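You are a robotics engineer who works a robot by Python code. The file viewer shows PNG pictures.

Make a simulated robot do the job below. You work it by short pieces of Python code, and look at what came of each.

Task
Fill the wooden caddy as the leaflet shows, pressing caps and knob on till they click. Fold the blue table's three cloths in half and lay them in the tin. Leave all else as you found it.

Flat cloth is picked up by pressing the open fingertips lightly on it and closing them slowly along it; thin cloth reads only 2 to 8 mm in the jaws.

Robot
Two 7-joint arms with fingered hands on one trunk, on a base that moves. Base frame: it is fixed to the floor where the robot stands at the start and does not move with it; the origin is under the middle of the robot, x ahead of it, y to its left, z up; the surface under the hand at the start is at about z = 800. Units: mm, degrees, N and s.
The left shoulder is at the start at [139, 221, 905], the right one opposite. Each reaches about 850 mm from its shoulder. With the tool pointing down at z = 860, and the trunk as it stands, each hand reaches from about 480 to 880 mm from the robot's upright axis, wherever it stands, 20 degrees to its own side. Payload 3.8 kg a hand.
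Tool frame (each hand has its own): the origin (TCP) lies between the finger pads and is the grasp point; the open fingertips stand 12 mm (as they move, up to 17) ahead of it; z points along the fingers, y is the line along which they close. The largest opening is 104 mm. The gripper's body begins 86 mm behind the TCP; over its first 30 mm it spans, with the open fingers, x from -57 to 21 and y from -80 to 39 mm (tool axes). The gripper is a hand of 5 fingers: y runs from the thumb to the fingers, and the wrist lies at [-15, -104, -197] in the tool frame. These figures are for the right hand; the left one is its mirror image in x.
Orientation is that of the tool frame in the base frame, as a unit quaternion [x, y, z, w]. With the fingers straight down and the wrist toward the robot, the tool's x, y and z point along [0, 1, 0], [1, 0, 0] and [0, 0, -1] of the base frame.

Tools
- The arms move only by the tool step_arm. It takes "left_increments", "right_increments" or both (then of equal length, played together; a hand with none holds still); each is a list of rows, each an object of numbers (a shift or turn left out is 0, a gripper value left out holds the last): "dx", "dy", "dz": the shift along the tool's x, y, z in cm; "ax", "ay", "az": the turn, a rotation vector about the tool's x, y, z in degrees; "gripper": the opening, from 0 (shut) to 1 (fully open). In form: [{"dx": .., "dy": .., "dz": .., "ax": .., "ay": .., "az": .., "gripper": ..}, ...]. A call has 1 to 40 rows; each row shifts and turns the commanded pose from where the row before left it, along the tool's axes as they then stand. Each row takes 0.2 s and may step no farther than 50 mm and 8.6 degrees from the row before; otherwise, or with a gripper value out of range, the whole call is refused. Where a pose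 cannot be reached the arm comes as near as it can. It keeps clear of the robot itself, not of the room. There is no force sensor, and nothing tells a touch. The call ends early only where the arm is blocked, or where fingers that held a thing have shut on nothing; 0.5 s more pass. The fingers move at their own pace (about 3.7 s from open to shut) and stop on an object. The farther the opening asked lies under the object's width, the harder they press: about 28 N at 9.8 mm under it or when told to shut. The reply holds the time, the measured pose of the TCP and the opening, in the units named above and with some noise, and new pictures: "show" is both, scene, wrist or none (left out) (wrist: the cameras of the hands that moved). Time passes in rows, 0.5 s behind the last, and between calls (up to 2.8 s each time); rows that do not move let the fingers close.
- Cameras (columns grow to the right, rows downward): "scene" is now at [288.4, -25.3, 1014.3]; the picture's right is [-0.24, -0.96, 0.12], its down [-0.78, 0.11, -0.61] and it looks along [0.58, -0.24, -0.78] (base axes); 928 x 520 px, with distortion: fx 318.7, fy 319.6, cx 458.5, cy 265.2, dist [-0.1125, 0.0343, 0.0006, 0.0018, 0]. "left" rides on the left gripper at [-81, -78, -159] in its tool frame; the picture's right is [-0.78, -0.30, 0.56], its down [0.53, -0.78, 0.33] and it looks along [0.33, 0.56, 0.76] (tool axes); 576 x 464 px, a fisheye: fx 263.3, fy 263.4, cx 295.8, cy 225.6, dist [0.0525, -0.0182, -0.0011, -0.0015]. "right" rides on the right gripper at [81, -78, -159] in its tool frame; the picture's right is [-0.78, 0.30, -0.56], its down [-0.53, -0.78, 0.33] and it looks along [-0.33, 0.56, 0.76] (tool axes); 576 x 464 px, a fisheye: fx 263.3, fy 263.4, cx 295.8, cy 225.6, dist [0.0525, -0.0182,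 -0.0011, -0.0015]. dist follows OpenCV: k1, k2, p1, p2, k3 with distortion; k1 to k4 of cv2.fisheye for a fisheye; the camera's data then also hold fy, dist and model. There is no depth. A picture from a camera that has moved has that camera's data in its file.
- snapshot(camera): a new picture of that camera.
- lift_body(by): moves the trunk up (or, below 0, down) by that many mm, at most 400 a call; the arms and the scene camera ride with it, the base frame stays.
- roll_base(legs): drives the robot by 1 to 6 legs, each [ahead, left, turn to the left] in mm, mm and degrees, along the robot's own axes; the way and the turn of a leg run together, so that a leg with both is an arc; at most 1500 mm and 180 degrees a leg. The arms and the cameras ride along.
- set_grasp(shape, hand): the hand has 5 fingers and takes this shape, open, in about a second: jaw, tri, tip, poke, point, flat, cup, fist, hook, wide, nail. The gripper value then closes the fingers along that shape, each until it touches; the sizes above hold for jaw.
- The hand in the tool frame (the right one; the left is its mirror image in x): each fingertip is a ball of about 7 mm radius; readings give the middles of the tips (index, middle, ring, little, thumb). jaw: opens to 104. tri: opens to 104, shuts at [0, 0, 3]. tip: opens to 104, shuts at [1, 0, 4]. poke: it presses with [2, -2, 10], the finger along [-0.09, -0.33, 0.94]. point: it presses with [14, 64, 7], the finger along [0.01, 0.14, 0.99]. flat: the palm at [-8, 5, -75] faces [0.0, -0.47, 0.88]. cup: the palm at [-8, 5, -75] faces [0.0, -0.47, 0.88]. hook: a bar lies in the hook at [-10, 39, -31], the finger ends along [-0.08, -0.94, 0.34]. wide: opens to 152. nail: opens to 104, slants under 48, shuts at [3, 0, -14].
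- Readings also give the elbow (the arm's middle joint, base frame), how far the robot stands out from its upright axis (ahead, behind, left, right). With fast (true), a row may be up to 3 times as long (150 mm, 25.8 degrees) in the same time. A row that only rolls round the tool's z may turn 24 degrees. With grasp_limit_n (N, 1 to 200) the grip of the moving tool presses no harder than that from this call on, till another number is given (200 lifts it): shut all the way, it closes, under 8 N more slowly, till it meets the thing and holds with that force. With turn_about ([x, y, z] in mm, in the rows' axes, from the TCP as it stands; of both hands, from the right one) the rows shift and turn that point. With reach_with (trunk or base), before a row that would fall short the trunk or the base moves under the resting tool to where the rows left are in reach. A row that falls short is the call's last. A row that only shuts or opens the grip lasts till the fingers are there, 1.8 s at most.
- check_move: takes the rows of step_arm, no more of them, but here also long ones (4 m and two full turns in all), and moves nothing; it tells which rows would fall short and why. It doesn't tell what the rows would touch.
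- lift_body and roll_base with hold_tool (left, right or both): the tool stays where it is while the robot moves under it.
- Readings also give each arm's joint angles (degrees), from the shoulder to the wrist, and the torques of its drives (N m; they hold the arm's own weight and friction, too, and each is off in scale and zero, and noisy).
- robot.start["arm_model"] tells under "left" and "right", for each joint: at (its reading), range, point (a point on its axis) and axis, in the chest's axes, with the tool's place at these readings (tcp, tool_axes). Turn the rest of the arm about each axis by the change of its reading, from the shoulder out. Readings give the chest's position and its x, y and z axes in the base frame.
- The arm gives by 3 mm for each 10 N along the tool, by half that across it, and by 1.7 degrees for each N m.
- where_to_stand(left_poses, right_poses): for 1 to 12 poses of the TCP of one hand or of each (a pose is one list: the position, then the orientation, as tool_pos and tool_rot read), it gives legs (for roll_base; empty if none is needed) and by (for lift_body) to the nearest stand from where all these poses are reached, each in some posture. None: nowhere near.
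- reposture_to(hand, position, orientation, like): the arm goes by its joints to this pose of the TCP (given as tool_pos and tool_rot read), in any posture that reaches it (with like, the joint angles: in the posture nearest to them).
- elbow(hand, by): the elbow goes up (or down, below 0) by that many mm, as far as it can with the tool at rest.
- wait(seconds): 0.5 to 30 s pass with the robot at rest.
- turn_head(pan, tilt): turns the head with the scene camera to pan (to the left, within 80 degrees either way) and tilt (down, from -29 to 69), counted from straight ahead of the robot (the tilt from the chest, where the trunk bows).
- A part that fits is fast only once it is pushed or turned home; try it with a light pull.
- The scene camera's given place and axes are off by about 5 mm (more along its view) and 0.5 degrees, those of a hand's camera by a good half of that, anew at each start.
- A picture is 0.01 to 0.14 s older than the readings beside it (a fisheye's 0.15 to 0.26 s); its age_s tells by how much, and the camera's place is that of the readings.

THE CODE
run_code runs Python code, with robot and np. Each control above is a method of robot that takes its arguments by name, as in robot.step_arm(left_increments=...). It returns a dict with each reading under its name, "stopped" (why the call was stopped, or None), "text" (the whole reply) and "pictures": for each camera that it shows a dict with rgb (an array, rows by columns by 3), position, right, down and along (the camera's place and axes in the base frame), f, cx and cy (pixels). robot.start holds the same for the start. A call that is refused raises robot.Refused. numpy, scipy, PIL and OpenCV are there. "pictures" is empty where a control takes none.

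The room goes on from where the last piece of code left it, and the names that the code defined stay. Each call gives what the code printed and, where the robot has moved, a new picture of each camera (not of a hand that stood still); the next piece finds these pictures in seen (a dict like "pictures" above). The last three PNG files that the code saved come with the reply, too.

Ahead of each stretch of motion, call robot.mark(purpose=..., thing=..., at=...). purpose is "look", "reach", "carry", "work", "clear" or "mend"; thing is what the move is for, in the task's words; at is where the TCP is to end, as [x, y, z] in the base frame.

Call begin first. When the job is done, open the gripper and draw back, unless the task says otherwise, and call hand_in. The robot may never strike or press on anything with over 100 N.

Request:
begin()

```text
The code runs in /workdir/runs/start0.
clock: 0.0
left_tool_pos: [477.2, 89.2, 956.0]
left_tool_rot: [0.705, 0.709, -0.001, 0.002]
left_width: 103.6
left_shape: jaw
left_fingertips: [[-5.9, 58.2, 3.4], [11.5, 59.0, 3.5], [28.1, 59.5, -0.3], [43.2, 57.4, -19.0], [-0.1, -59.6, 2.2]]
left_joint angles: [152.6, 45.5, -77.9, 120.6, 94.3, -100.0, 75.7]
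left_joint torques: [8.23, -1.8, 4.44, -2.54, -0.78, 0.34, 0.02]
left_elbow: [319.9, 409.1, 1040.1]
right_tool_pos: [447.3, -216.1, 1059.5]
right_tool_rot: [0.707, 0.707, -0.004, -0.003]
right_width: 103.6
right_shape: jaw
right_fingertips: [[6.2, 58.3, 2.0], [-11.0, 58.9, 3.7], [-28.4, 59.4, -0.9], [-42.9, 57.8, -18.8], [-0.7, -59.7, 2.1]]
right_joint angles: [164.4, 59.3, -74.9, 109.3, 103.7, -110.7, 53.2]
right_joint torques: [6.31, -3.33, 3.0, -3.06, -0.39, 0.42, 0.06]
right_elbow: [252.0, -457.0, 1038.3]
trunk travel left (down, up): [-26.0, 430.0]
robot x, y, heading: [2.9, 4.6, 0.1]
stands out: [550.0, 330.0, 470.0, 530.0]
chest position: [103.8, 0.0, 923.4]
chest axes: [[0.8876, 0.0001, -0.4606], [-0.0001, 1.0, 0.0], [0.4606, 0.0, 0.8876]]
head pan, tilt: [-15.4, 25.2]
at 0 s; pictures: scene, right, left
```

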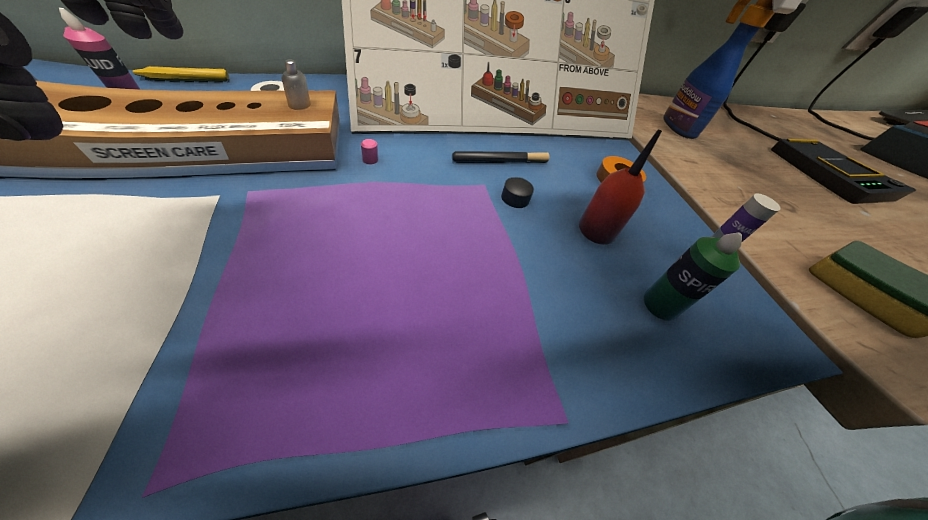

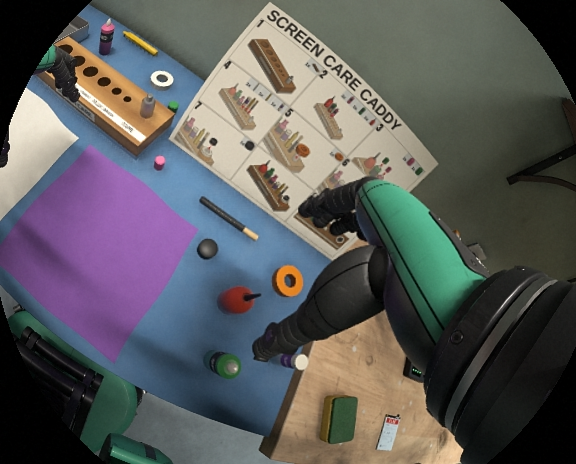

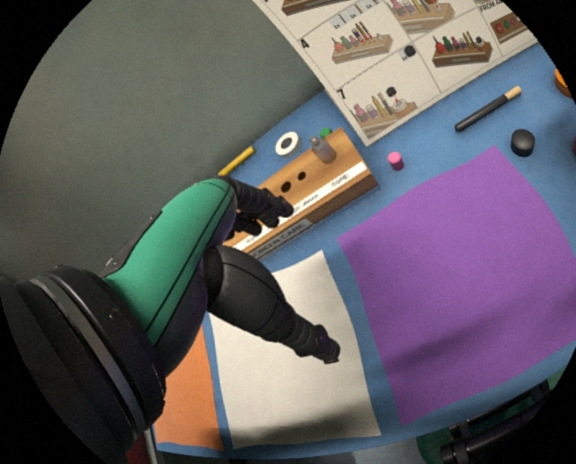

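```python
import numpy as np, cv2, pickle
from PIL import Image
print(robot.start.keys())
print({k:(v if k!='rgb' else v.shape) for k,v in robot.start['pictures']['scene'].items()})
print(robot.start['arm_model'])
P={}
for k,v in robot.start['pictures'].items(): P['s_'+k]=v
robot.mark(purpose="look", thing="leaflet", at=[447,-216,1059])
r=robot.turn_head(pan=-15,tilt=-5)
P['h1']=r['pictures']['scene']
def save(p,name,crop=None,s=1):
    im=p['rgb']
    if crop is not None:
        x0,y0,x1,y1=crop; im=im[y0:y1,x0:x1]
    im=cv2.resize(im,None,fx=s,fy=s,interpolation=cv2.INTER_CUBIC)
    Image.fromarray(im).save(name+'.png')
save(P['h1'],'h1')
print(r['text'])
```

```text
dict_keys(['stopped', 'text', 'clock', 'left_tool_pos', 'left_tool_rot', 'left_width', 'left_shape', 'left_fingertips', 'left_joint angles', 'left_joint torques', 'left_elbow', 'right_tool_pos', 'right_tool_rot', 'right_width', 'right_shape', 'right_fingertips', 'right_joint angles', 'right_joint torques', 'right_elbow', 'trunk travel left (down, up)', 'robot x, y, heading', 'stands out', 'chest position', 'chest axes', 'head pan, tilt', 'pictures', 'arm_model'])
{'position': array([ 288.4,  -25.3, 1014.3]), 'right': array([-0.2355, -0.9641,  0.1222]), 'down': array([-0.7808,  0.1128, -0.6145]), 'along': array([ 0.5787, -0.2402, -0.7794]), 'f': 318.7, 'cx': 458.5, 'cy': 265.2, 'fy': 319.6, 'dist': array([-0.1125,  0.0343,  0.0006,  0.0018,  0.    ]), 'model': 'radial', 'age_s': 0.027, 'rgb': (520, 928, 3)}
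{'left': {'at': [152.56, 45.48, -77.88, 120.61, 94.32, -99.98, 75.7], 'range': [[-66.0, 170.0], [-23.0, 147.0], [-147.0, 147.0], [2.0, 144.0], [-164.0, 164.0], [-115.0, 115.0], [-172.0, 172.0]], 'point': [[39.6, 152.1, 0.1], [39.6, 221.1, 0.1], [67.8, 283.6, 54.6], [137.8, 409.1, 203.0], [143.0, 316.9, 261.0], [132.1, 104.3, 327.7], [181.8, 104.4, 304.0]], 'axis': [[0.0, -1.0, 0.0], [-0.8877, 0.0, 0.4604], [-0.3229, -0.713, -0.6224], [0.9368, -0.1472, -0.3173], [0.0486, 0.953, -0.2989], [-0.4161, -0.2528, -0.8735], [-0.9027, -0.0009, 0.4302]], 'slides': [False, False, False, False, False, False, False], 'tcp': [316.0, 89.3, 201.1], 'tool_axes': [[-0.0034, 1.0, -0.005], [0.8869, 0.0053, 0.462], [0.462, -0.0029, -0.8869]]}, 'right': {'at': [164.36, 59.26, -74.89, 109.29, 103.71, -110.74, 53.22], 'range': [[-66.0, 170.0], [-23.0, 147.0], [-147.0, 147.0], [2.0, 144.0], [-164.0, 164.0], [-115.0, 115.0], [-172.0, 172.0]], 'point': [[39.6, -152.1, 0.1], [39.6, -221.1, 0.1], [51.6, -296.4, 43.2], [78.9, -457.5, 169.6], [75.0, -398.0, 260.9], [59.0, -230.8, 407.6], [108.4, -230.8, 383.4]], 'axis': [[0.0, -1.0, 0.0], [0.9631, 0.0, -0.2692], [0.1376, -0.8595, 0.4922], [-0.9901, -0.1332, 0.0441], [-0.0716, 0.7496, 0.658], [0.352, -0.5982, 0.7199], [0.8981, -0.0007, -0.4397]], 'slides': [False, False, False, False, False, False, False], 'tcp': [241.4, -216.0, 279.0], 'tool_axes': [[0.0003, 1.0, -0.0009], [0.8917, 0.0002, 0.4527], [0.4527, -0.001, -0.8917]]}}
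clock: 1.4
left_tool_pos: [477.2, 89.2, 956.0]
left_tool_rot: [0.705, 0.709, -0.001, 0.002]
left_width: 103.6
left_shape: jaw
left_fingertips: [[-5.9, 58.2, 3.4], [11.5, 59.0, 3.5], [28.1, 59.5, -0.3], [43.2, 57.4, -19.0], [-0.1, -59.6, 2.2]]
left_joint angles: [152.6, 45.5, -77.9, 120.6, 94.3, -100.0, 75.7]
left_joint torques: [8.2, -1.96, 4.36, -2.55, -0.77, 0.34, 0.02]
left_elbow: [319.9, 409.1, 1040.1]
right_tool_pos: [447.3, -216.1, 1059.5]
right_tool_rot: [0.707, 0.707, -0.004, -0.003]
right_width: 103.6
right_shape: jaw
right_fingertips: [[6.2, 58.3, 2.0], [-11.0, 58.9, 3.7], [-28.4, 59.4, -0.9], [-42.9, 57.8, -18.8], [-0.7, -59.7, 2.1]]
right_joint angles: [164.4, 59.3, -74.9, 109.3, 103.7, -110.7, 53.2]
right_joint torques: [6.3, -3.38, 3.1, -3.01, -0.39, 0.41, 0.06]
right_elbow: [252.0, -457.0, 1038.3]
trunk travel left (down, up): [-26.0, 430.0]
robot x, y, heading: [2.9, 4.6, 0.1]
stands out: [550.0, 330.0, 470.0, 530.0]
chest position: [103.8, 0.0, 923.4]
chest axes: [[0.8876, 0.0001, -0.4605], [-0.0001, 1.0, 0.0], [0.4605, 0.0, 0.8876]]
head pan, tilt: [-15.0, -4.9]
at 1 s; pictures: scene, h1.png
```

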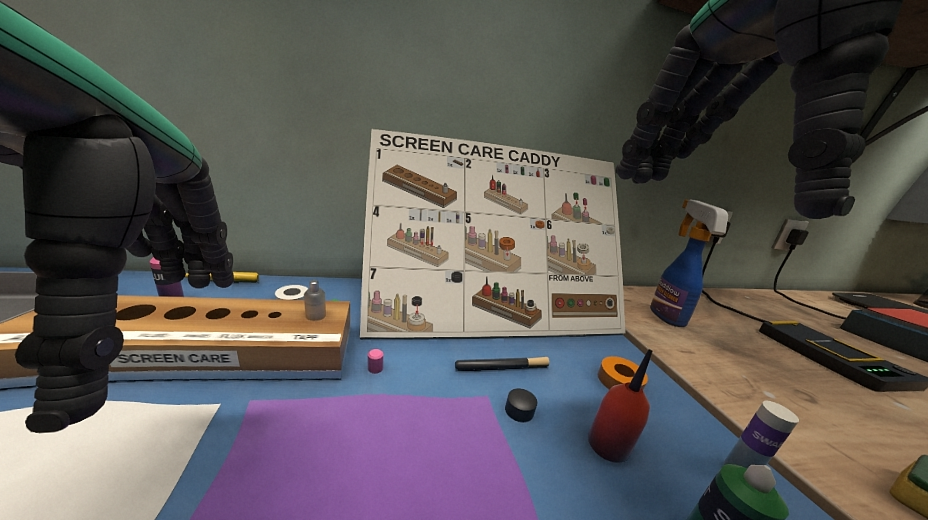

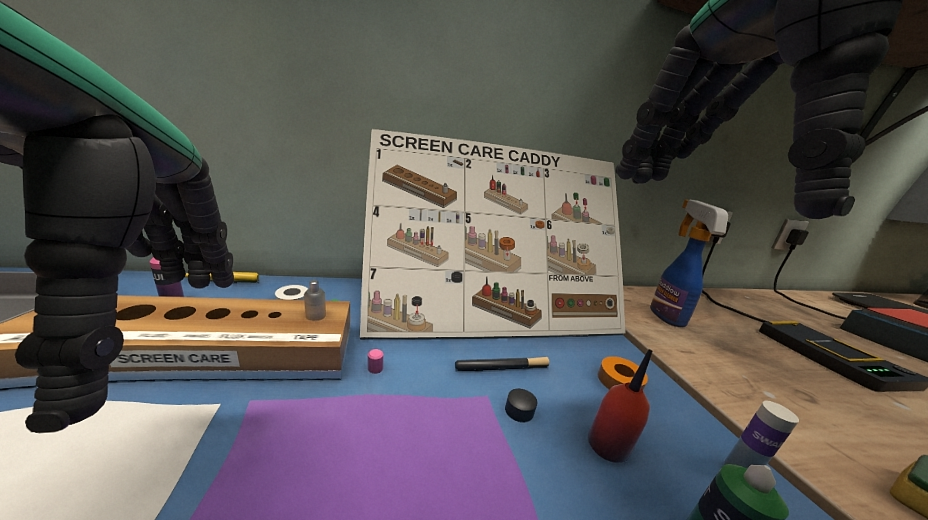

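```python
def snap(cam='scene',n=1):
    ps=[]
    for i in range(n):
        r=robot.snapshot(camera=cam); ps.append(r['pictures'][cam])
    p=dict(ps[-1]); 
    if n>1: p['rgb']=np.mean([q['rgb'].astype(float) for q in ps],0).round().astype(np.uint8)
    return p
P['h1']=snap('scene',5)
save(P['h1'],'a',(355,120,635,345),5)
P['r0']=snap('right',5); P['l0']=snap('left',5)
save(P['r0'],'b',(160,0,450,270),5)
r=robot.turn_head(pan=35,tilt=15)
P['h2']=snap('scene',3)
```

```text
at 3 s; pictures: scene, a.png, b.png
```

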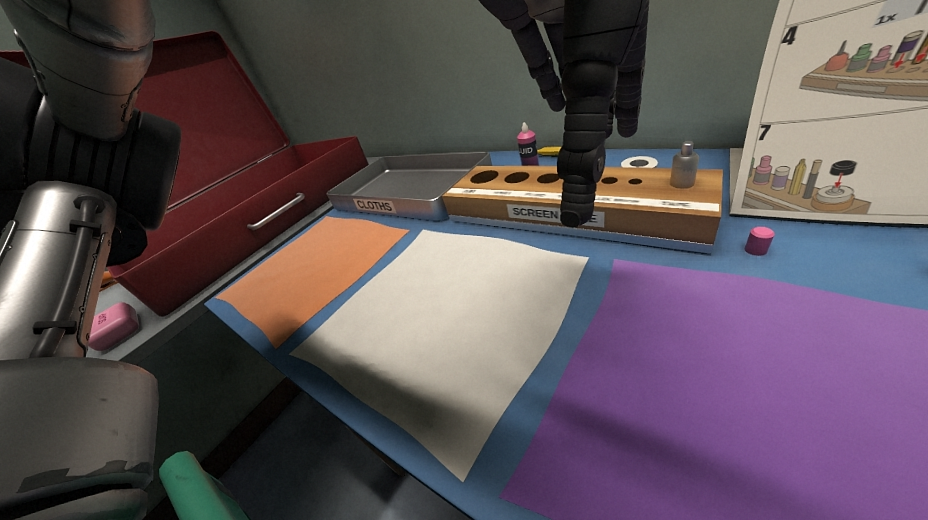

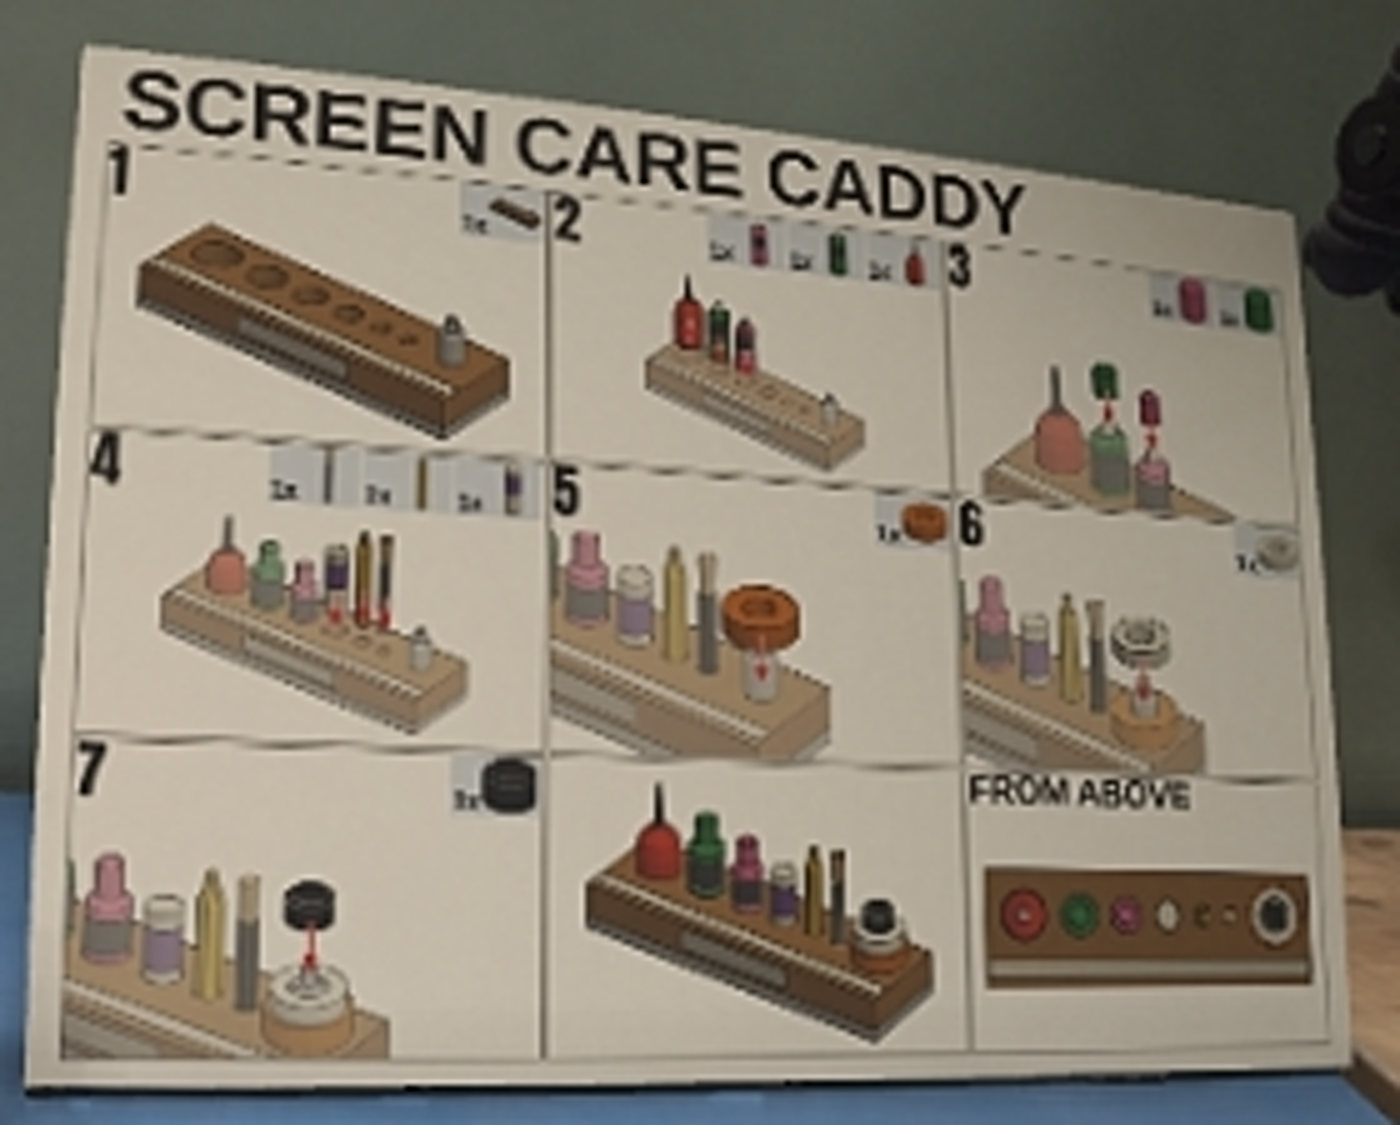

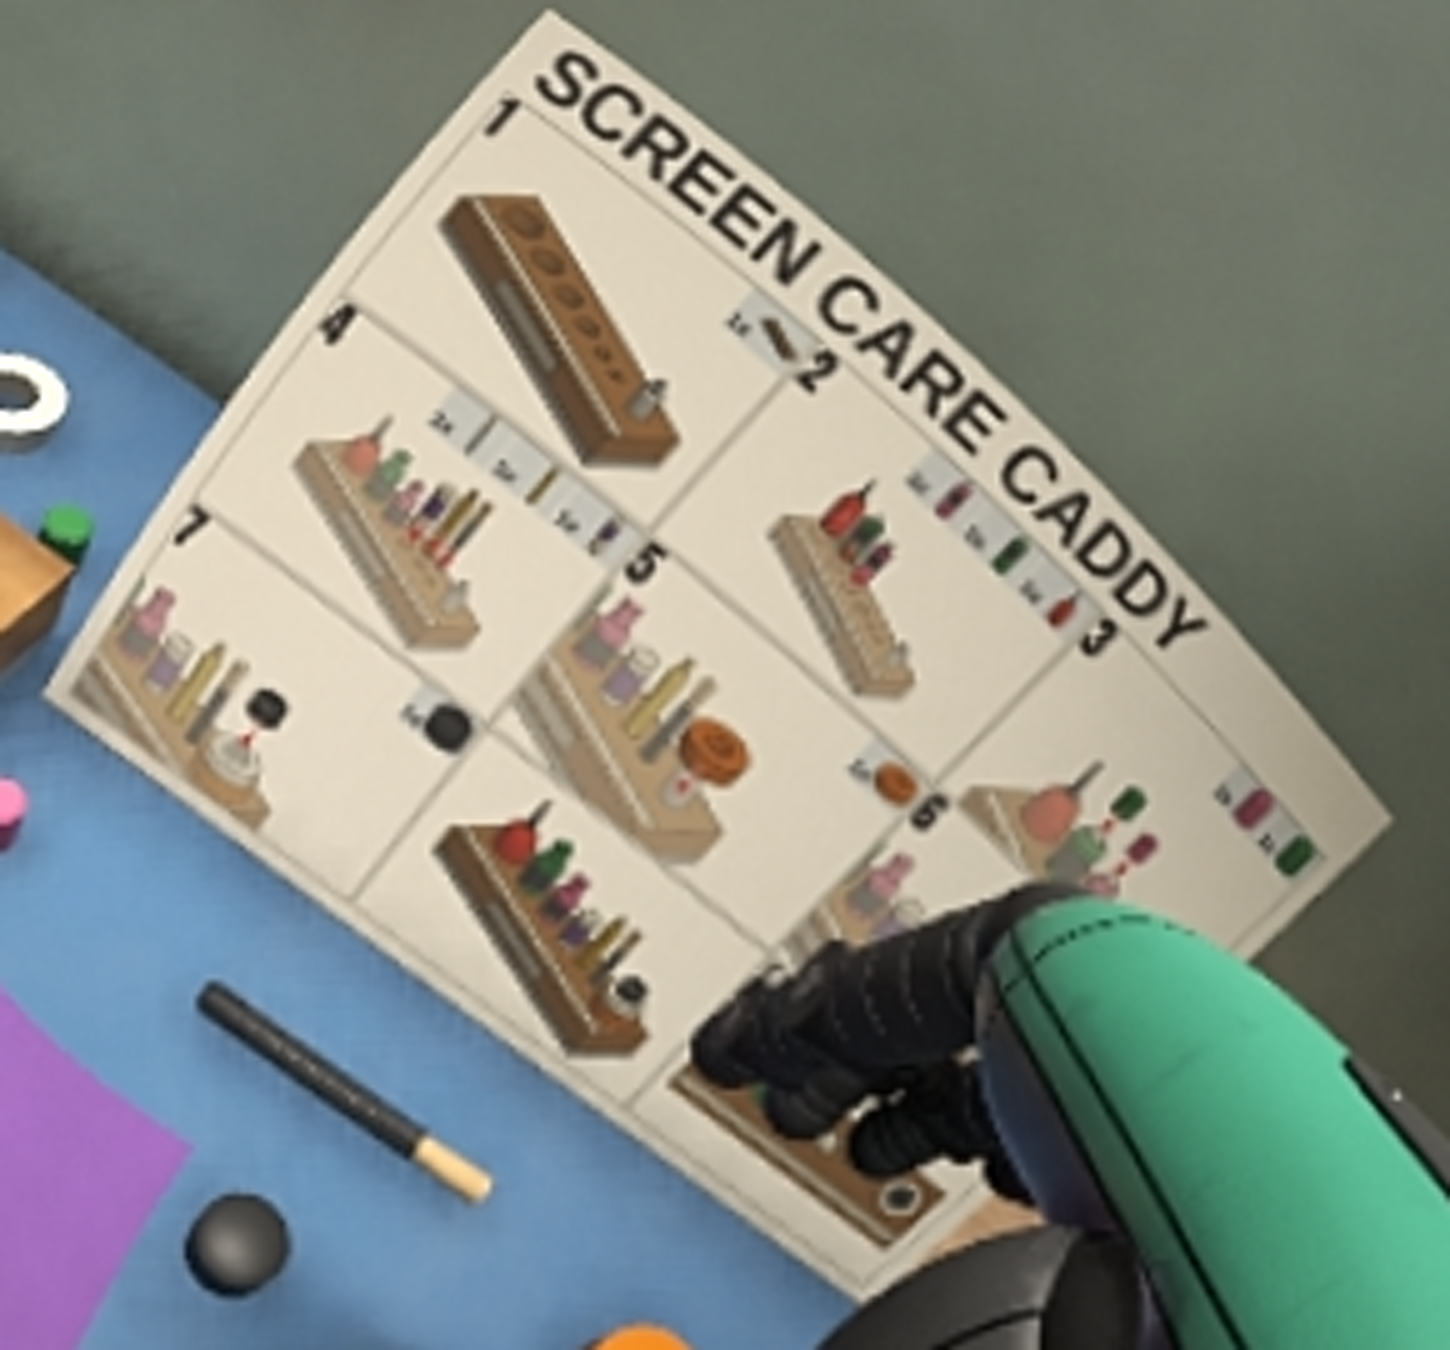

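```python
from scipy.spatial.transform import Rotation as Rot, Slerp
from scipy.optimize import least_squares
np.set_printoptions(precision=2,suppress=True,linewidth=160)
def camR(p): return np.stack([p['right'],p['down'],p['along']],1)
def K(p): return np.array([[p['f'],0,p['cx']],[0,p.get('fy',p['f']),p['cy']],[0,0,1.]])
def proj(p,X):
    X=np.atleast_2d(np.asarray(X,float)); Xc=(X-p['position'])@camR(p)
    d=p['dist']
    if p['model']=='radial':
        x=Xc[:,0]/Xc[:,2]; y=Xc[:,1]/Xc[:,2]; r2=x*x+y*y
        k=1+d[0]*r2+d[1]*r2*r2+d[4]*r2**3
        xd=x*k+2*d[2]*x*y+d[3]*(r2+2*x*x); yd=y*k+d[2]*(r2+2*y*y)+2*d[3]*x*y
        bad=(Xc[:,2]<=1)|(r2>6); xd[bad]=99; yd[bad]=99
    else:
        r=np.hypot(Xc[:,0],Xc[:,1])+1e-12; th=np.arctan2(r,Xc[:,2]); t2=th*th
        td=th*(1+d[0]*t2+d[1]*t2**2+d[2]*t2**3+d[3]*t2**4)
        xd=td*Xc[:,0]/r; yd=td*Xc[:,1]/r
        bad=th>1.5; xd[bad]=99; yd[bad]=99
    return np.stack([p['f']*xd+p['cx'],p['fy']*yd+p['cy']],1)
def ray(p,uv):
    uv=np.asarray(uv,float).reshape(-1,1,2)
    if p['model']=='radial':
        n=cv2.undistortPointsIter(uv,K(p),np.array(p['dist']),None,None,(cv2.TERM_CRITERIA_COUNT|cv2.TERM_CRITERIA_EPS,100,1e-9)).reshape(-1,2)
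        v=np.c_[n,np.ones(len(n))]
    else:
        uv=uv.reshape(-1,2); d=p['dist']
        xd=(uv[:,0]-p['cx'])/p['f']; yd=(uv[:,1]-p['cy'])/p['fy']; td=np.hypot(xd,yd)+1e-12; th=td.copy()
        for i in range(30):
            t2=th*th; th=td/(1+d[0]*t2+d[1]*t2**2+d[2]*t2**3+d[3]*t2**4)
        v=np.c_[np.sin(th)*xd/td,np.sin(th)*yd/td,np.cos(th)]
    v=v@camR(p).T
    return v/np.linalg.norm(v,axis=1,keepdims=True)
def onz(p,uv,z):
    v=ray(p,uv); t=(z-p['position'][2])/v[:,2]
    return (p['position']+v*t[:,None]).squeeze()
def tri(*obs):
    A=np.zeros((3,3)); b=np.zeros(3)
    for p,uv in obs:
        v=ray(p,uv)[0]; M=np.eye(3)-np.outer(v,v); A+=M; b+=M@p['position']
    X=np.linalg.solve(A,b)
    return X,[np.round(proj(p,X)[0]-uv,1).tolist() for p,uv in obs]
def ortho(p,z,xr,yr,s=2,grid=50,name=None):
    # x up, y to left
    H=int((xr[1]-xr[0])*s); W=int((yr[1]-yr[0])*s)
    xs=xr[1]-np.arange(H)/s; ys=yr[1]-np.arange(W)/s
    YY,XX=np.meshgrid(ys,xs)
    uv=proj(p,np.c_[XX.ravel(),YY.ravel(),np.full(XX.size,z)]).astype(np.float32)
    im=cv2.remap(p['rgb'],uv[:,0].reshape(H,W),uv[:,1].reshape(H,W),cv2.INTER_CUBIC)
    if grid:
        o=im.copy()
        for x in range(int(np.ceil(xr[0]/grid))*grid,int(xr[1])+1,grid):
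            r=int(round((xr[1]-x)*s)); cv2.line(o,(0,r),(W,r),(255,255,0),1); cv2.putText(im,str(x),(2,r-2),0,0.45,(0,255,255),1);cv2.putText(o,str(x),(2,r-2),0,0.45,(0,255,255),1)
        for y in range(int(np.ceil(yr[0]/grid))*grid,int(yr[1])+1,grid):
            c=int(round((yr[1]-y)*s)); cv2.line(o,(c,0),(c,H),(255,255,0),1); cv2.putText(im,str(y),(c+2,12),0,0.45,(0,255,255),1);cv2.putText(o,str(y),(c+2,12),0,0.45,(0,255,255),1)
        im=cv2.addWeighted(im,0.65,o,0.35,0)
    if name: Image.fromarray(im).save(name+'.png')
    return im
def zoom(p,name,crop,s=5,pts=None,step=20,gain=1.0,gamma=1.0):
    x0,y0,x1,y1=crop
    M=np.array([[s,0,-x0*s],[0,s,-y0*s]],float)
    rgb=p['rgb']
    if gain!=1 or gamma!=1: rgb=np.clip(255*((rgb/255.)**gamma)*gain,0,255).astype(np.uint8)
    im=cv2.warpAffine(rgb,M,(int((x1-x0)*s),int((y1-y0)*s)),flags=cv2.INTER_CUBIC)
    for x in range(int(np.ceil(x0/step))*step,x1,step):
        c=int((x-x0)*s); cv2.line(im,(c,0),(c,8),(255,255,0),1); cv2.putText(im,str(x),(c+2,20),0,0.4,(0,255,255),1)
    for y in range(int(np.ceil(y0/step))*step,y1,step):
        c=int((y-y0)*s); cv2.line(im,(0,c),(8,c),(255,255,0),1); cv2.putText(im,str(y),(10,c+4),0,0.4,(0,255,255),1)
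    if pts is not None:
        for u,v in proj(p,pts):
            if abs(u)<3000: cv2.circle(im,(int(round((u-x0)*s)),int(round((v-y0)*s))),1,(0,255,0),-1)
    if name: Image.fromarray(im).save(name+'.png')
    return im
print(tri((P['s_scene'],(485,185)),(P['r0'],(198,229)),(P['l0'],(495,146))))
print(tri((P['s_scene'],(247,192)),(P['r0'],(89,145)),(P['l0'],(339,238))))
print(tri((P['s_scene'],(567,424)),(P['r0'],(114,360))))
print(tri((P['s_scene'],(219,196)),(P['r0'],(79,138)),(P['l0'],(322,250))))
ortho(P['h2'],800,(300,760),(-200,600),2,name='a')
ortho(P['r0'],800,(300,760),(-400,400),2,name='b')
ortho(P['s_scene'],800,(300,760),(-400,400),2,name='c')
```

```text
(array([ 552.32, -151.38,  800.88]), [[3.7, -0.7], [0.3, -1.8], [-0.6, 3.1]])
(array([564.32,  93.12, 803.57]), [[2.7, -1.0], [0.7, -1.2], [-0.1, 3.0]])
(array([ 305.44, -132.88,  799.55]), [[2.6, 2.5], [-0.1, -1.5]])
(array([565.4 , 122.07, 799.73]), [[1.6, -0.0], [0.2, -1.5], [0.9, 1.6]])
at 3 s; pictures: a.png, b.png, c.png
```

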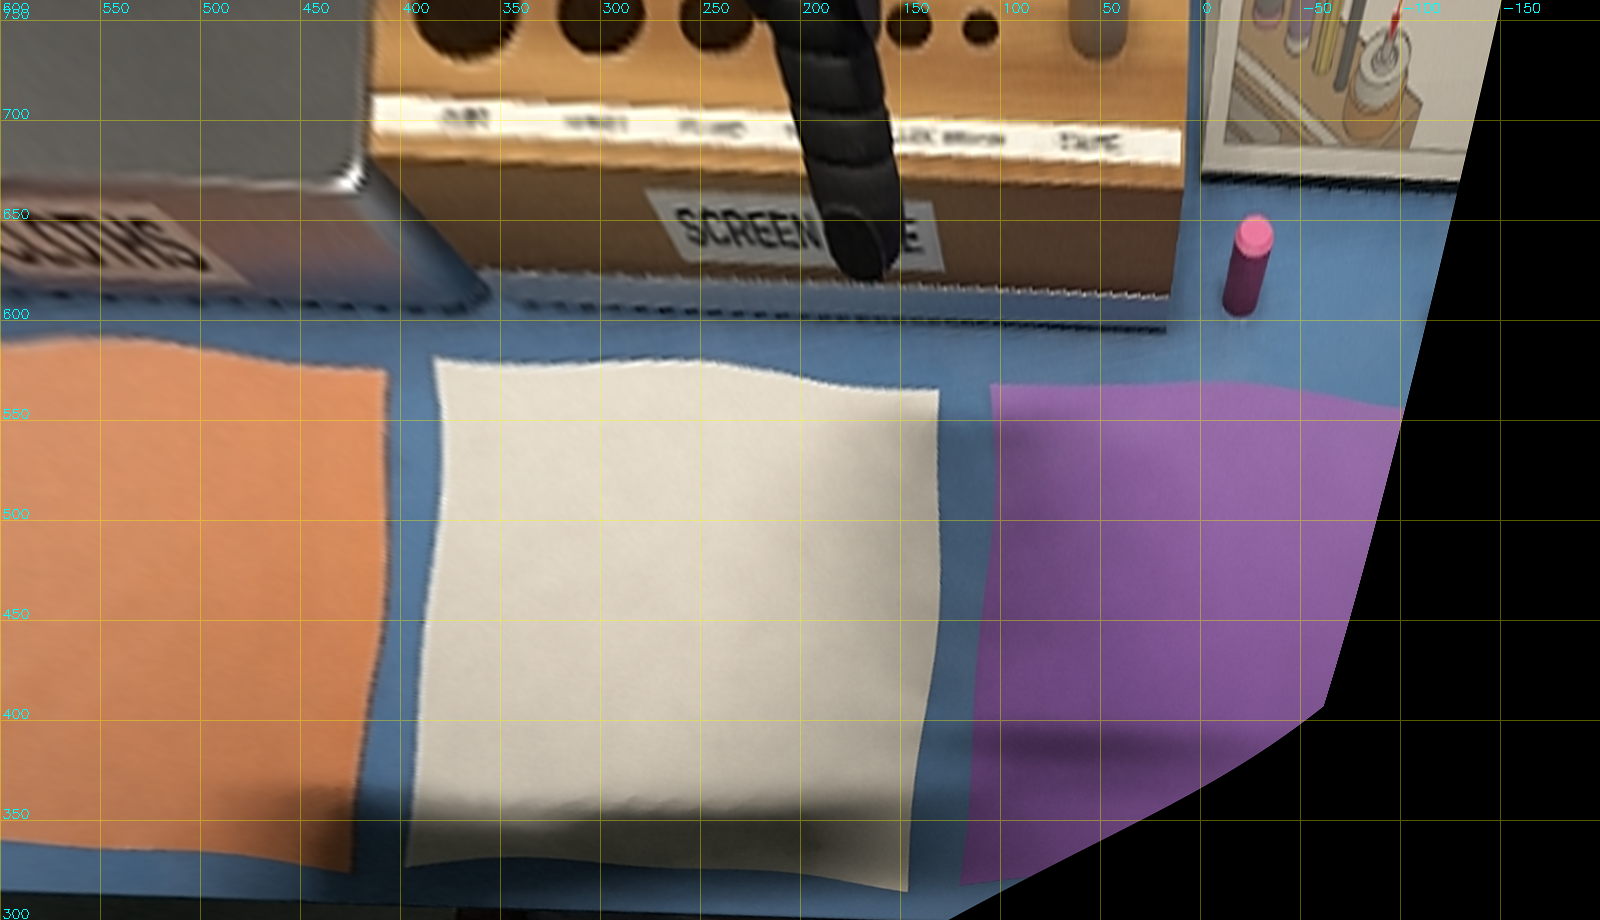

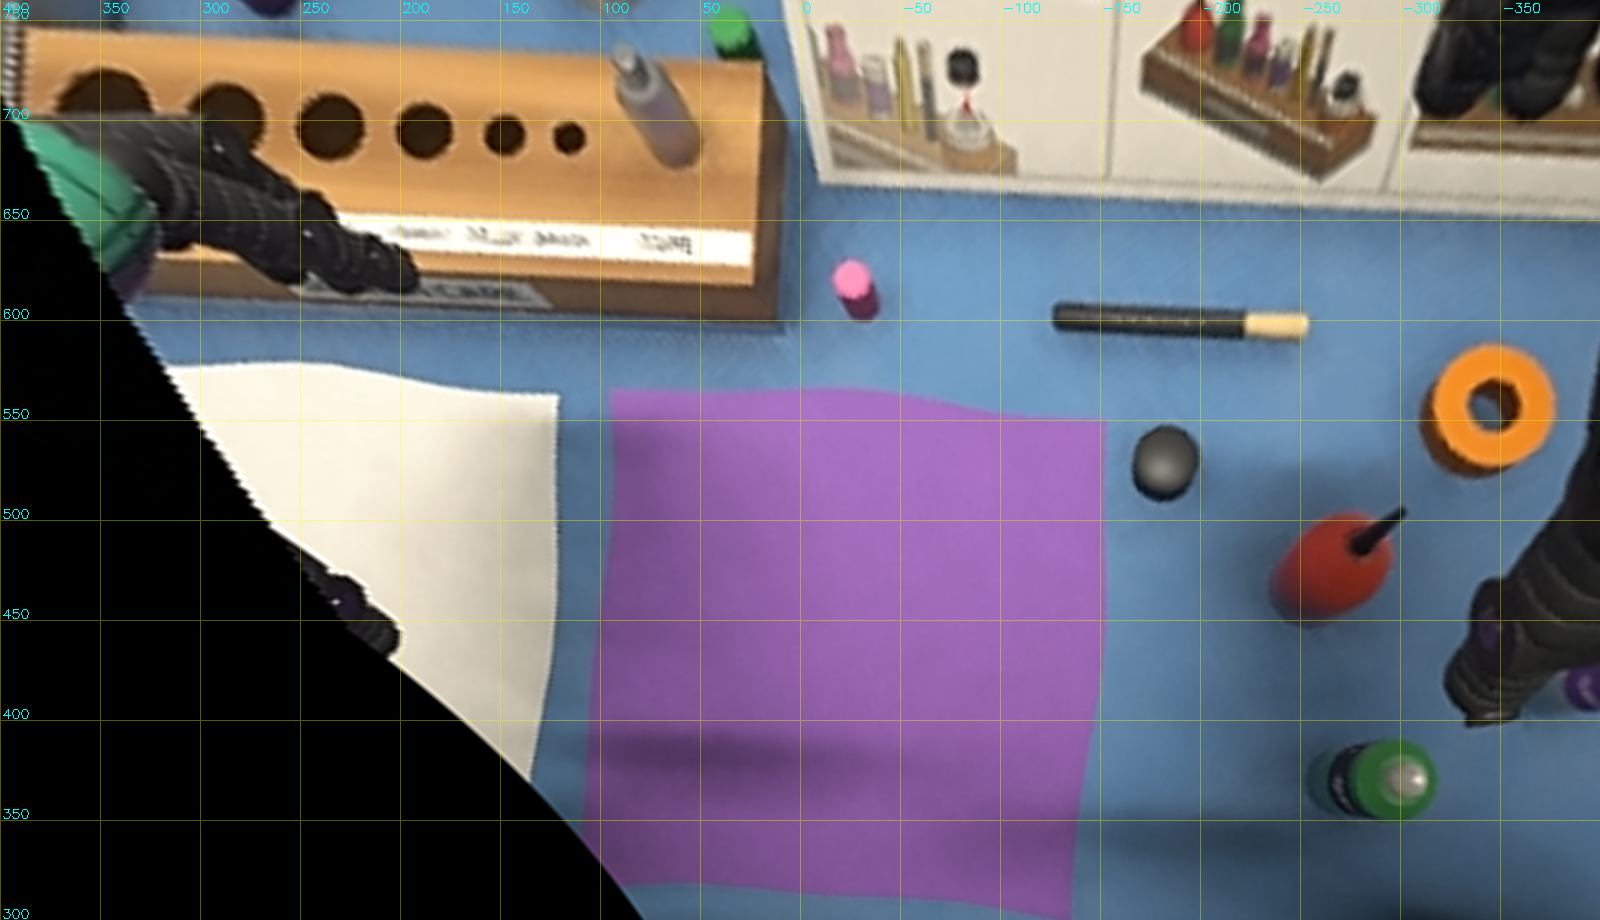

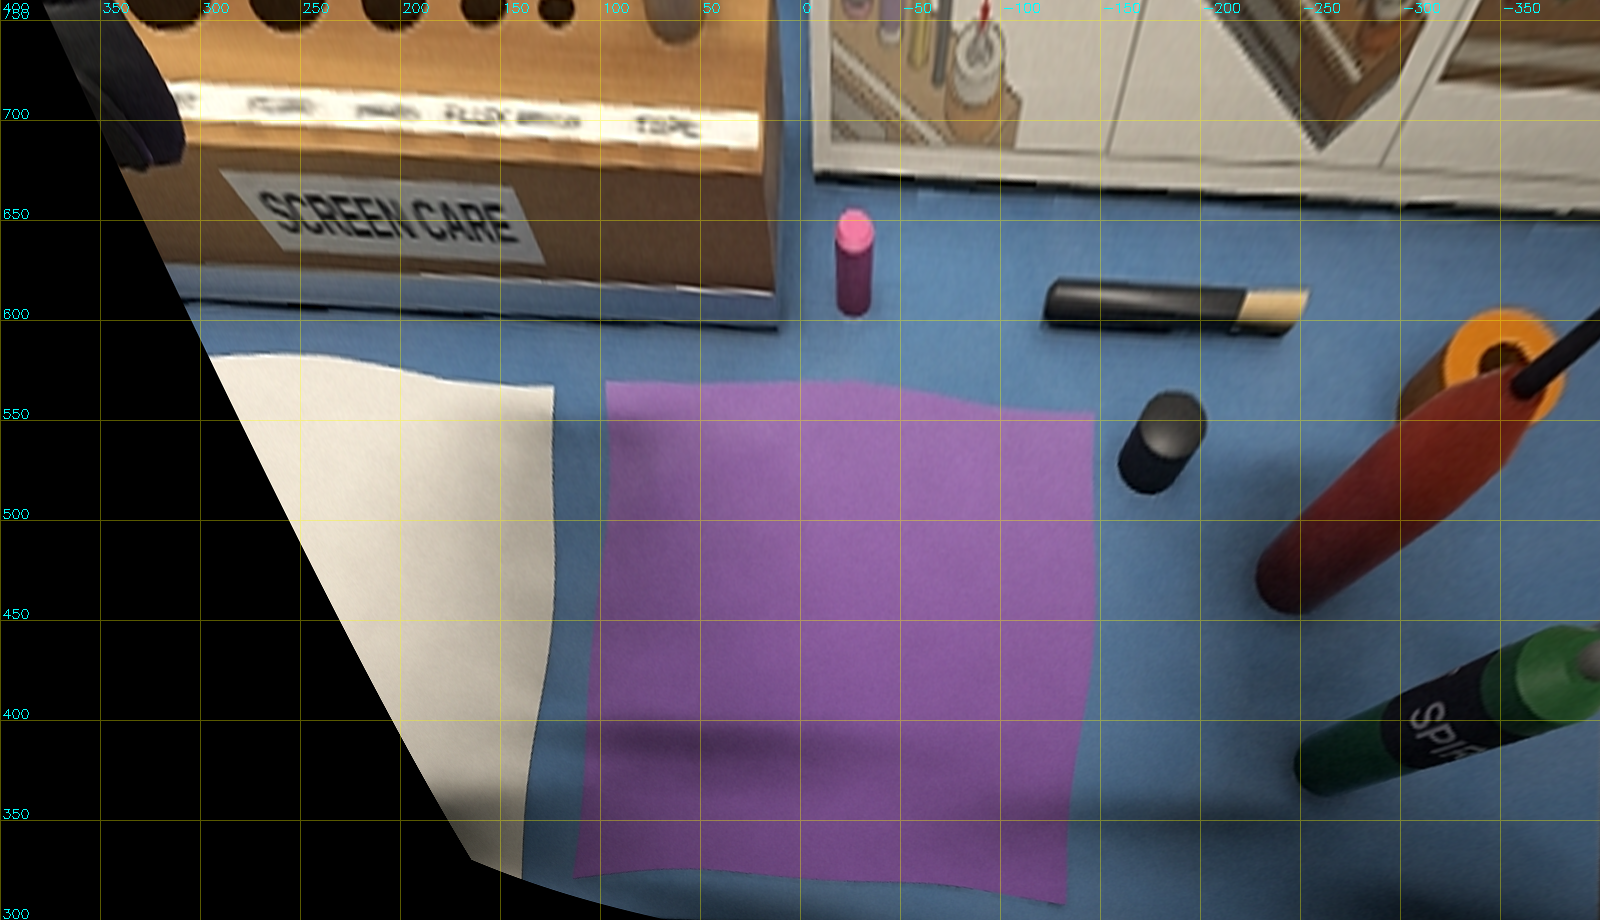

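```python
zoom(P['r0'],'a',(20,0,220,180),7)
zoom(P['h2'],'b',(310,110,780,270),3.3)
zoom(P['l0'],'c',(200,110,420,280),6)
```

```text
at 3 s; pictures: a.png, b.png, c.png
```

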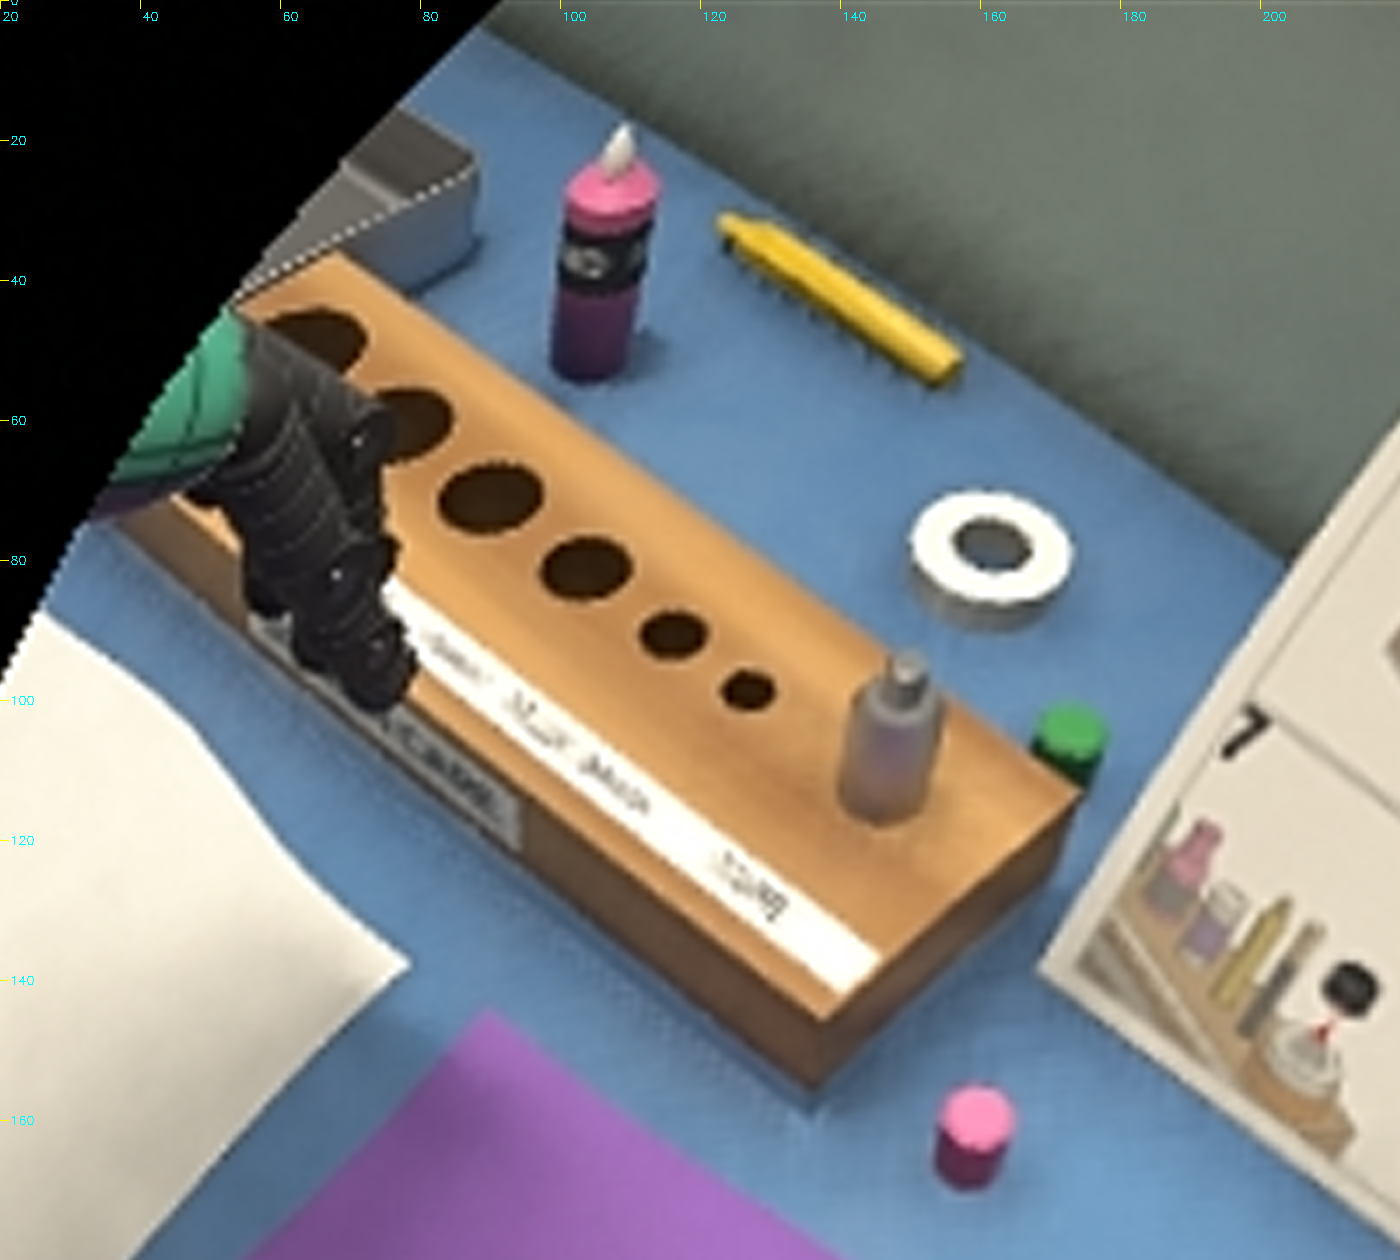

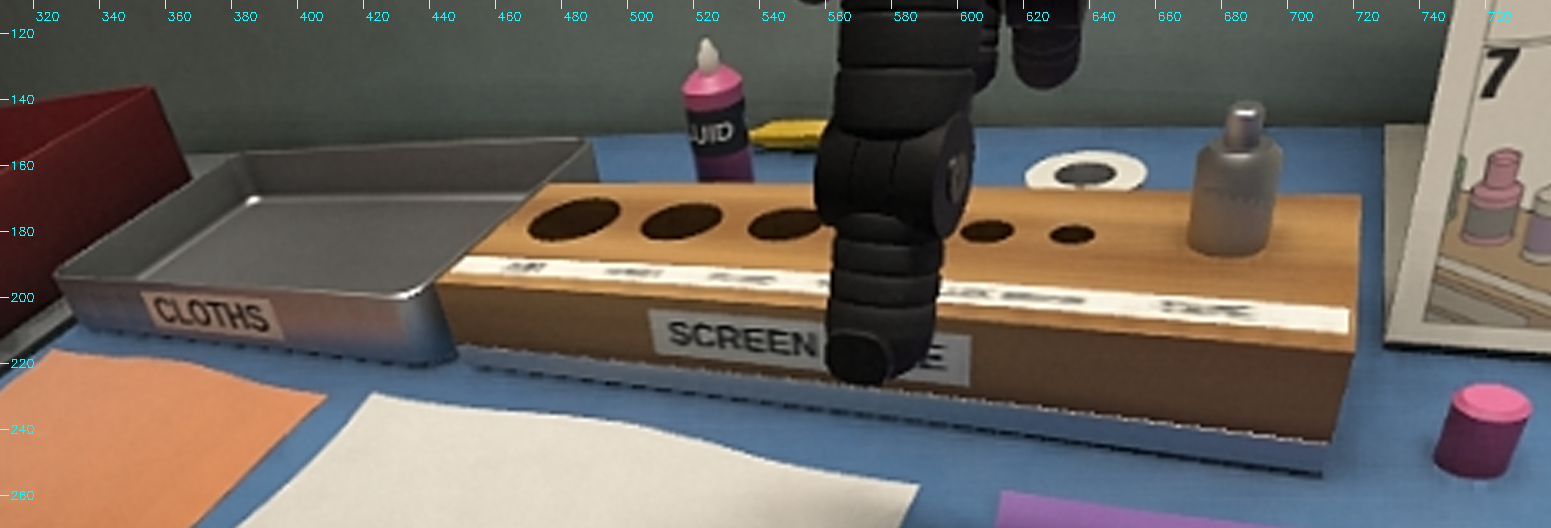

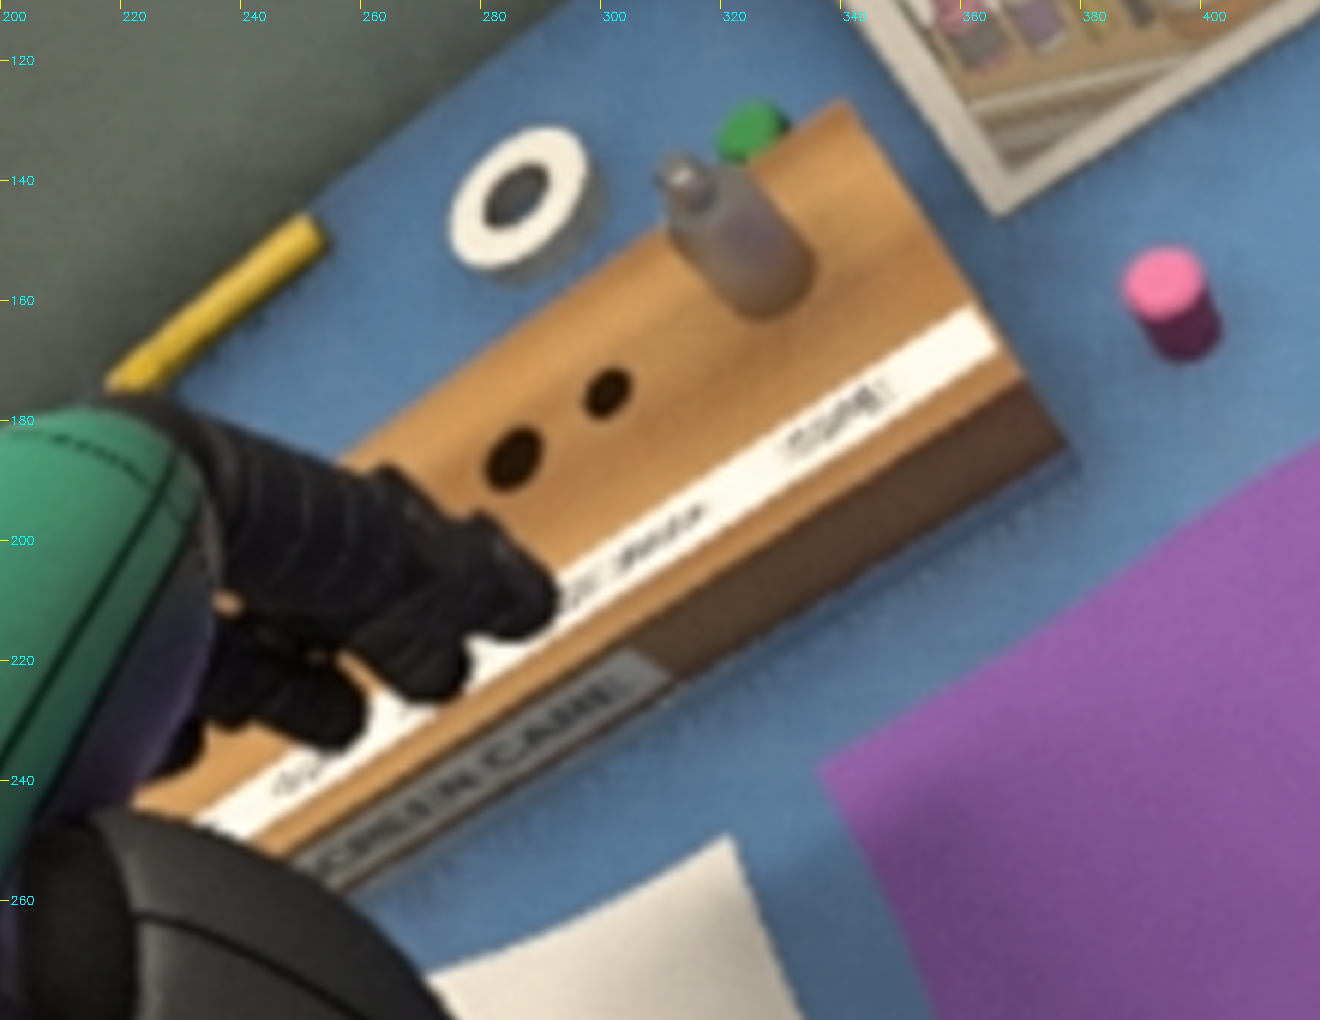

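```python
AM=robot.start['arm_model']
ST=dict(robot.start)
def rod(a,t):
    a=np.asarray(a,float); a=a/np.linalg.norm(a); Kx=np.array([[0,-a[2],a[1]],[a[2],0,-a[0]],[-a[1],a[0],0]])
    return np.eye(3)+np.sin(t)*Kx+(1-np.cos(t))*Kx@Kx
def fk(h,q,chest,full=False):
    m=AM[h]; R=np.eye(3); t=np.zeros(3); pts=[]; axs=[]
    for i in range(7):
        p=np.array(m['point'][i]); pts.append(R@p+t); axs.append(R@np.array(m['axis'][i]))
        Ri=rod(m['axis'][i],np.radians(q[i]-m['at'][i])); ti=p-Ri@p
        t=R@ti+t; R=R@Ri
    cp,cR=chest
    pos=cp+cR@(R@np.array(m['tcp'])+t); Rt=cR@R@np.array(m['tool_axes']).T
    if full: return pos,Rt,np.array([cp+cR@p for p in pts]),np.array([cR@a for a in axs])
    return pos,Rt
def chest_of(r): return np.array(r['chest position'],float),np.array(r['chest axes'],float).T
for h in('left','right'):
    p,R,pts,ax=fk(h,ST[h+'_joint angles'],chest_of(ST),True); print(h,p,ST[h+'_tool_pos']);print(R);print(pts)
    print(np.linalg.norm(pts[3]-pts[1]),np.linalg.norm(pts[5]-pts[3]),np.linalg.norm(pts[6]-pts[5]))
S=P['s_scene'];H1=P['h1'];H2=P['h2'];R0=P['r0'];L0=P['l0']
print('caddy FR top',tri((R0,(137.7,145.5)),(L0,(370.8,173)),(H2,(720,217))))
print('caddy BR top',tri((R0,(174.3,113)),(L0,(340.3,126.3)),(H2,(722,169))))
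print('caddy BL top',tri((R0,(68,35.5)),(H2,(476,165.5))))
print('hole6',tri((R0,(126.9,98.6)),(L0,(301.4,175.4)),(H2,(634.7,181))))
print('hole5',tri((R0,(116.3,90.6)),(L0,(285.6,186.4)),(H2,(609,180))))
print('post top',tri((R0,(149.5,95)),(L0,(313,138.5)),(H2,(687,142))))
print('pinkcap top',tri((R0,(159.6,159.5)),(L0,(393.9,157)),(H2,(762,231.5))))
print('greencap top',tri((R0,(173.2,104.2)),(L0,(325,131.8))))
print('white top',tri((R0,(161.6,78)),(L0,(286.4,143)),(H2,(638.7,162.5))))
print('pink tip',tri((R0,(109.3,18)),(H2,(524.3,121.5))))
print('pen tip',onz(R0,(122.8,32),807),onz(R0,(156,52.5),807),onz(L0,(252,147.5),807))
print('tin',onz(H2,[(326,193),(384,156),(487,152),(438,199)],835))
print('leaflet',tri((R0,(269.5,2)),(H1,(372,129))),tri((R0,(438,164)),(H1,(614,162.5))),tri((R0,(168.3,138.5)),(H1,(360,337)),(L0,(367,146))))
print('back edge',onz(R0,[(89,4),(204,80)],800))
```

```text
left [477.02  89.58 956.55] [477.2, 89.2, 956.0]
[[-0.01  1.    0.  ]
 [ 1.    0.01 -0.  ]
 [-0.    0.   -1.  ]]
[[ 138.98  152.1   905.25]
 [ 138.97  221.1   905.25]
 [ 189.06  283.63  940.66]
 [ 319.43  409.19 1040.19]
 [ 350.8   317.01 1089.3 ]
 [ 371.96  104.43 1153.56]
 [ 405.19  104.57 1109.66]]
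293.5163418744731 329.3766011958086 55.061314854020885
right [ 446.59 -216.1  1060.05] [447.3, -216.1, 1059.5]
[[-0.    1.   -0.01]
 [ 1.    0.   -0.  ]
 [-0.   -0.01 -1.  ]]
[[ 139.01 -152.1   905.25]
 [ 139.02 -221.1   905.25]
 [ 169.47 -296.43  937.96]
 [ 251.79 -457.61 1037.55]
 [ 290.36 -398.16 1120.43]
 [ 343.71 -231.02 1258.09]
 [ 376.46 -230.99 1213.89]]
293.534942928058 329.28260834390215 55.00870933566646
caddy FR top (array([600.  ,  11.14, 838.88]), [[0.8, -2.4], [-1.6, 3.7], [6.8, 1.8]])
caddy BR top (array([701.6 ,   7.63, 839.71]), [[0.9, -2.6], [-0.7, 3.9], [6.1, 0.7]])
caddy BL top (array([714.32, 346.27, 838.52]), [[-0.8, -1.2], [1.8, 1.4]])
hole6 (array([667.18,  95.77, 838.92]), [[0.8, -2.6], [-0.5, 3.5], [4.5, 1.1]])
hole5 (array([668.99, 125.72, 838.4 ]), [[0.7, -2.6], [-0.2, 3.3], [4.0, 1.2]])
post top (array([663.15,  46.18, 886.3 ]), [[0.7, -2.9], [-1.1, 4.0], [6.6, 1.3]])
pinkcap top (array([616.65, -27.47, 815.72]), [[0.9, -2.8], [-1.4, 4.0], [8.1, 1.9]])
greencap top (array([723.81,  26.24, 830.76]), [[0.3, -1.9], [2.1, 1.1]])
white top (array([793.06, 105.72, 805.67]), [[0.6, -2.5], [-0.1, 3.0], [4.0, 0.8]])
pink tip (array([774.68, 276.22, 884.8 ]), [[-0.7, -1.4], [1.8, 1.5]])
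pen tip [844.63 286.84 807.  ] [844.33 170.16 807.  ] [862.48 176.8  807.  ]
tin [[623.94 675.16 835.  ]
 [802.31 662.36 835.  ]
 [785.45 366.56 835.  ]
 [612.86 361.74 835.  ]]
leaflet (array([ 822.83,  -15.57, 1061.25]), [[-0.7, -1.7], [1.8, 1.4]]) (array([ 806.22, -436.65, 1059.71]), [[-0.8, -3.0], [3.2, 1.3]]) (array([665.43, -10.36, 810.36]), [[-0.0, -2.1], [3.0, -0.1], [0.5, 2.5]])
back edge [[885.34 483.53 800.  ]
 [865.06  34.08 800.  ]]
at 3 s; pictures: none, as the robot has not moved
```

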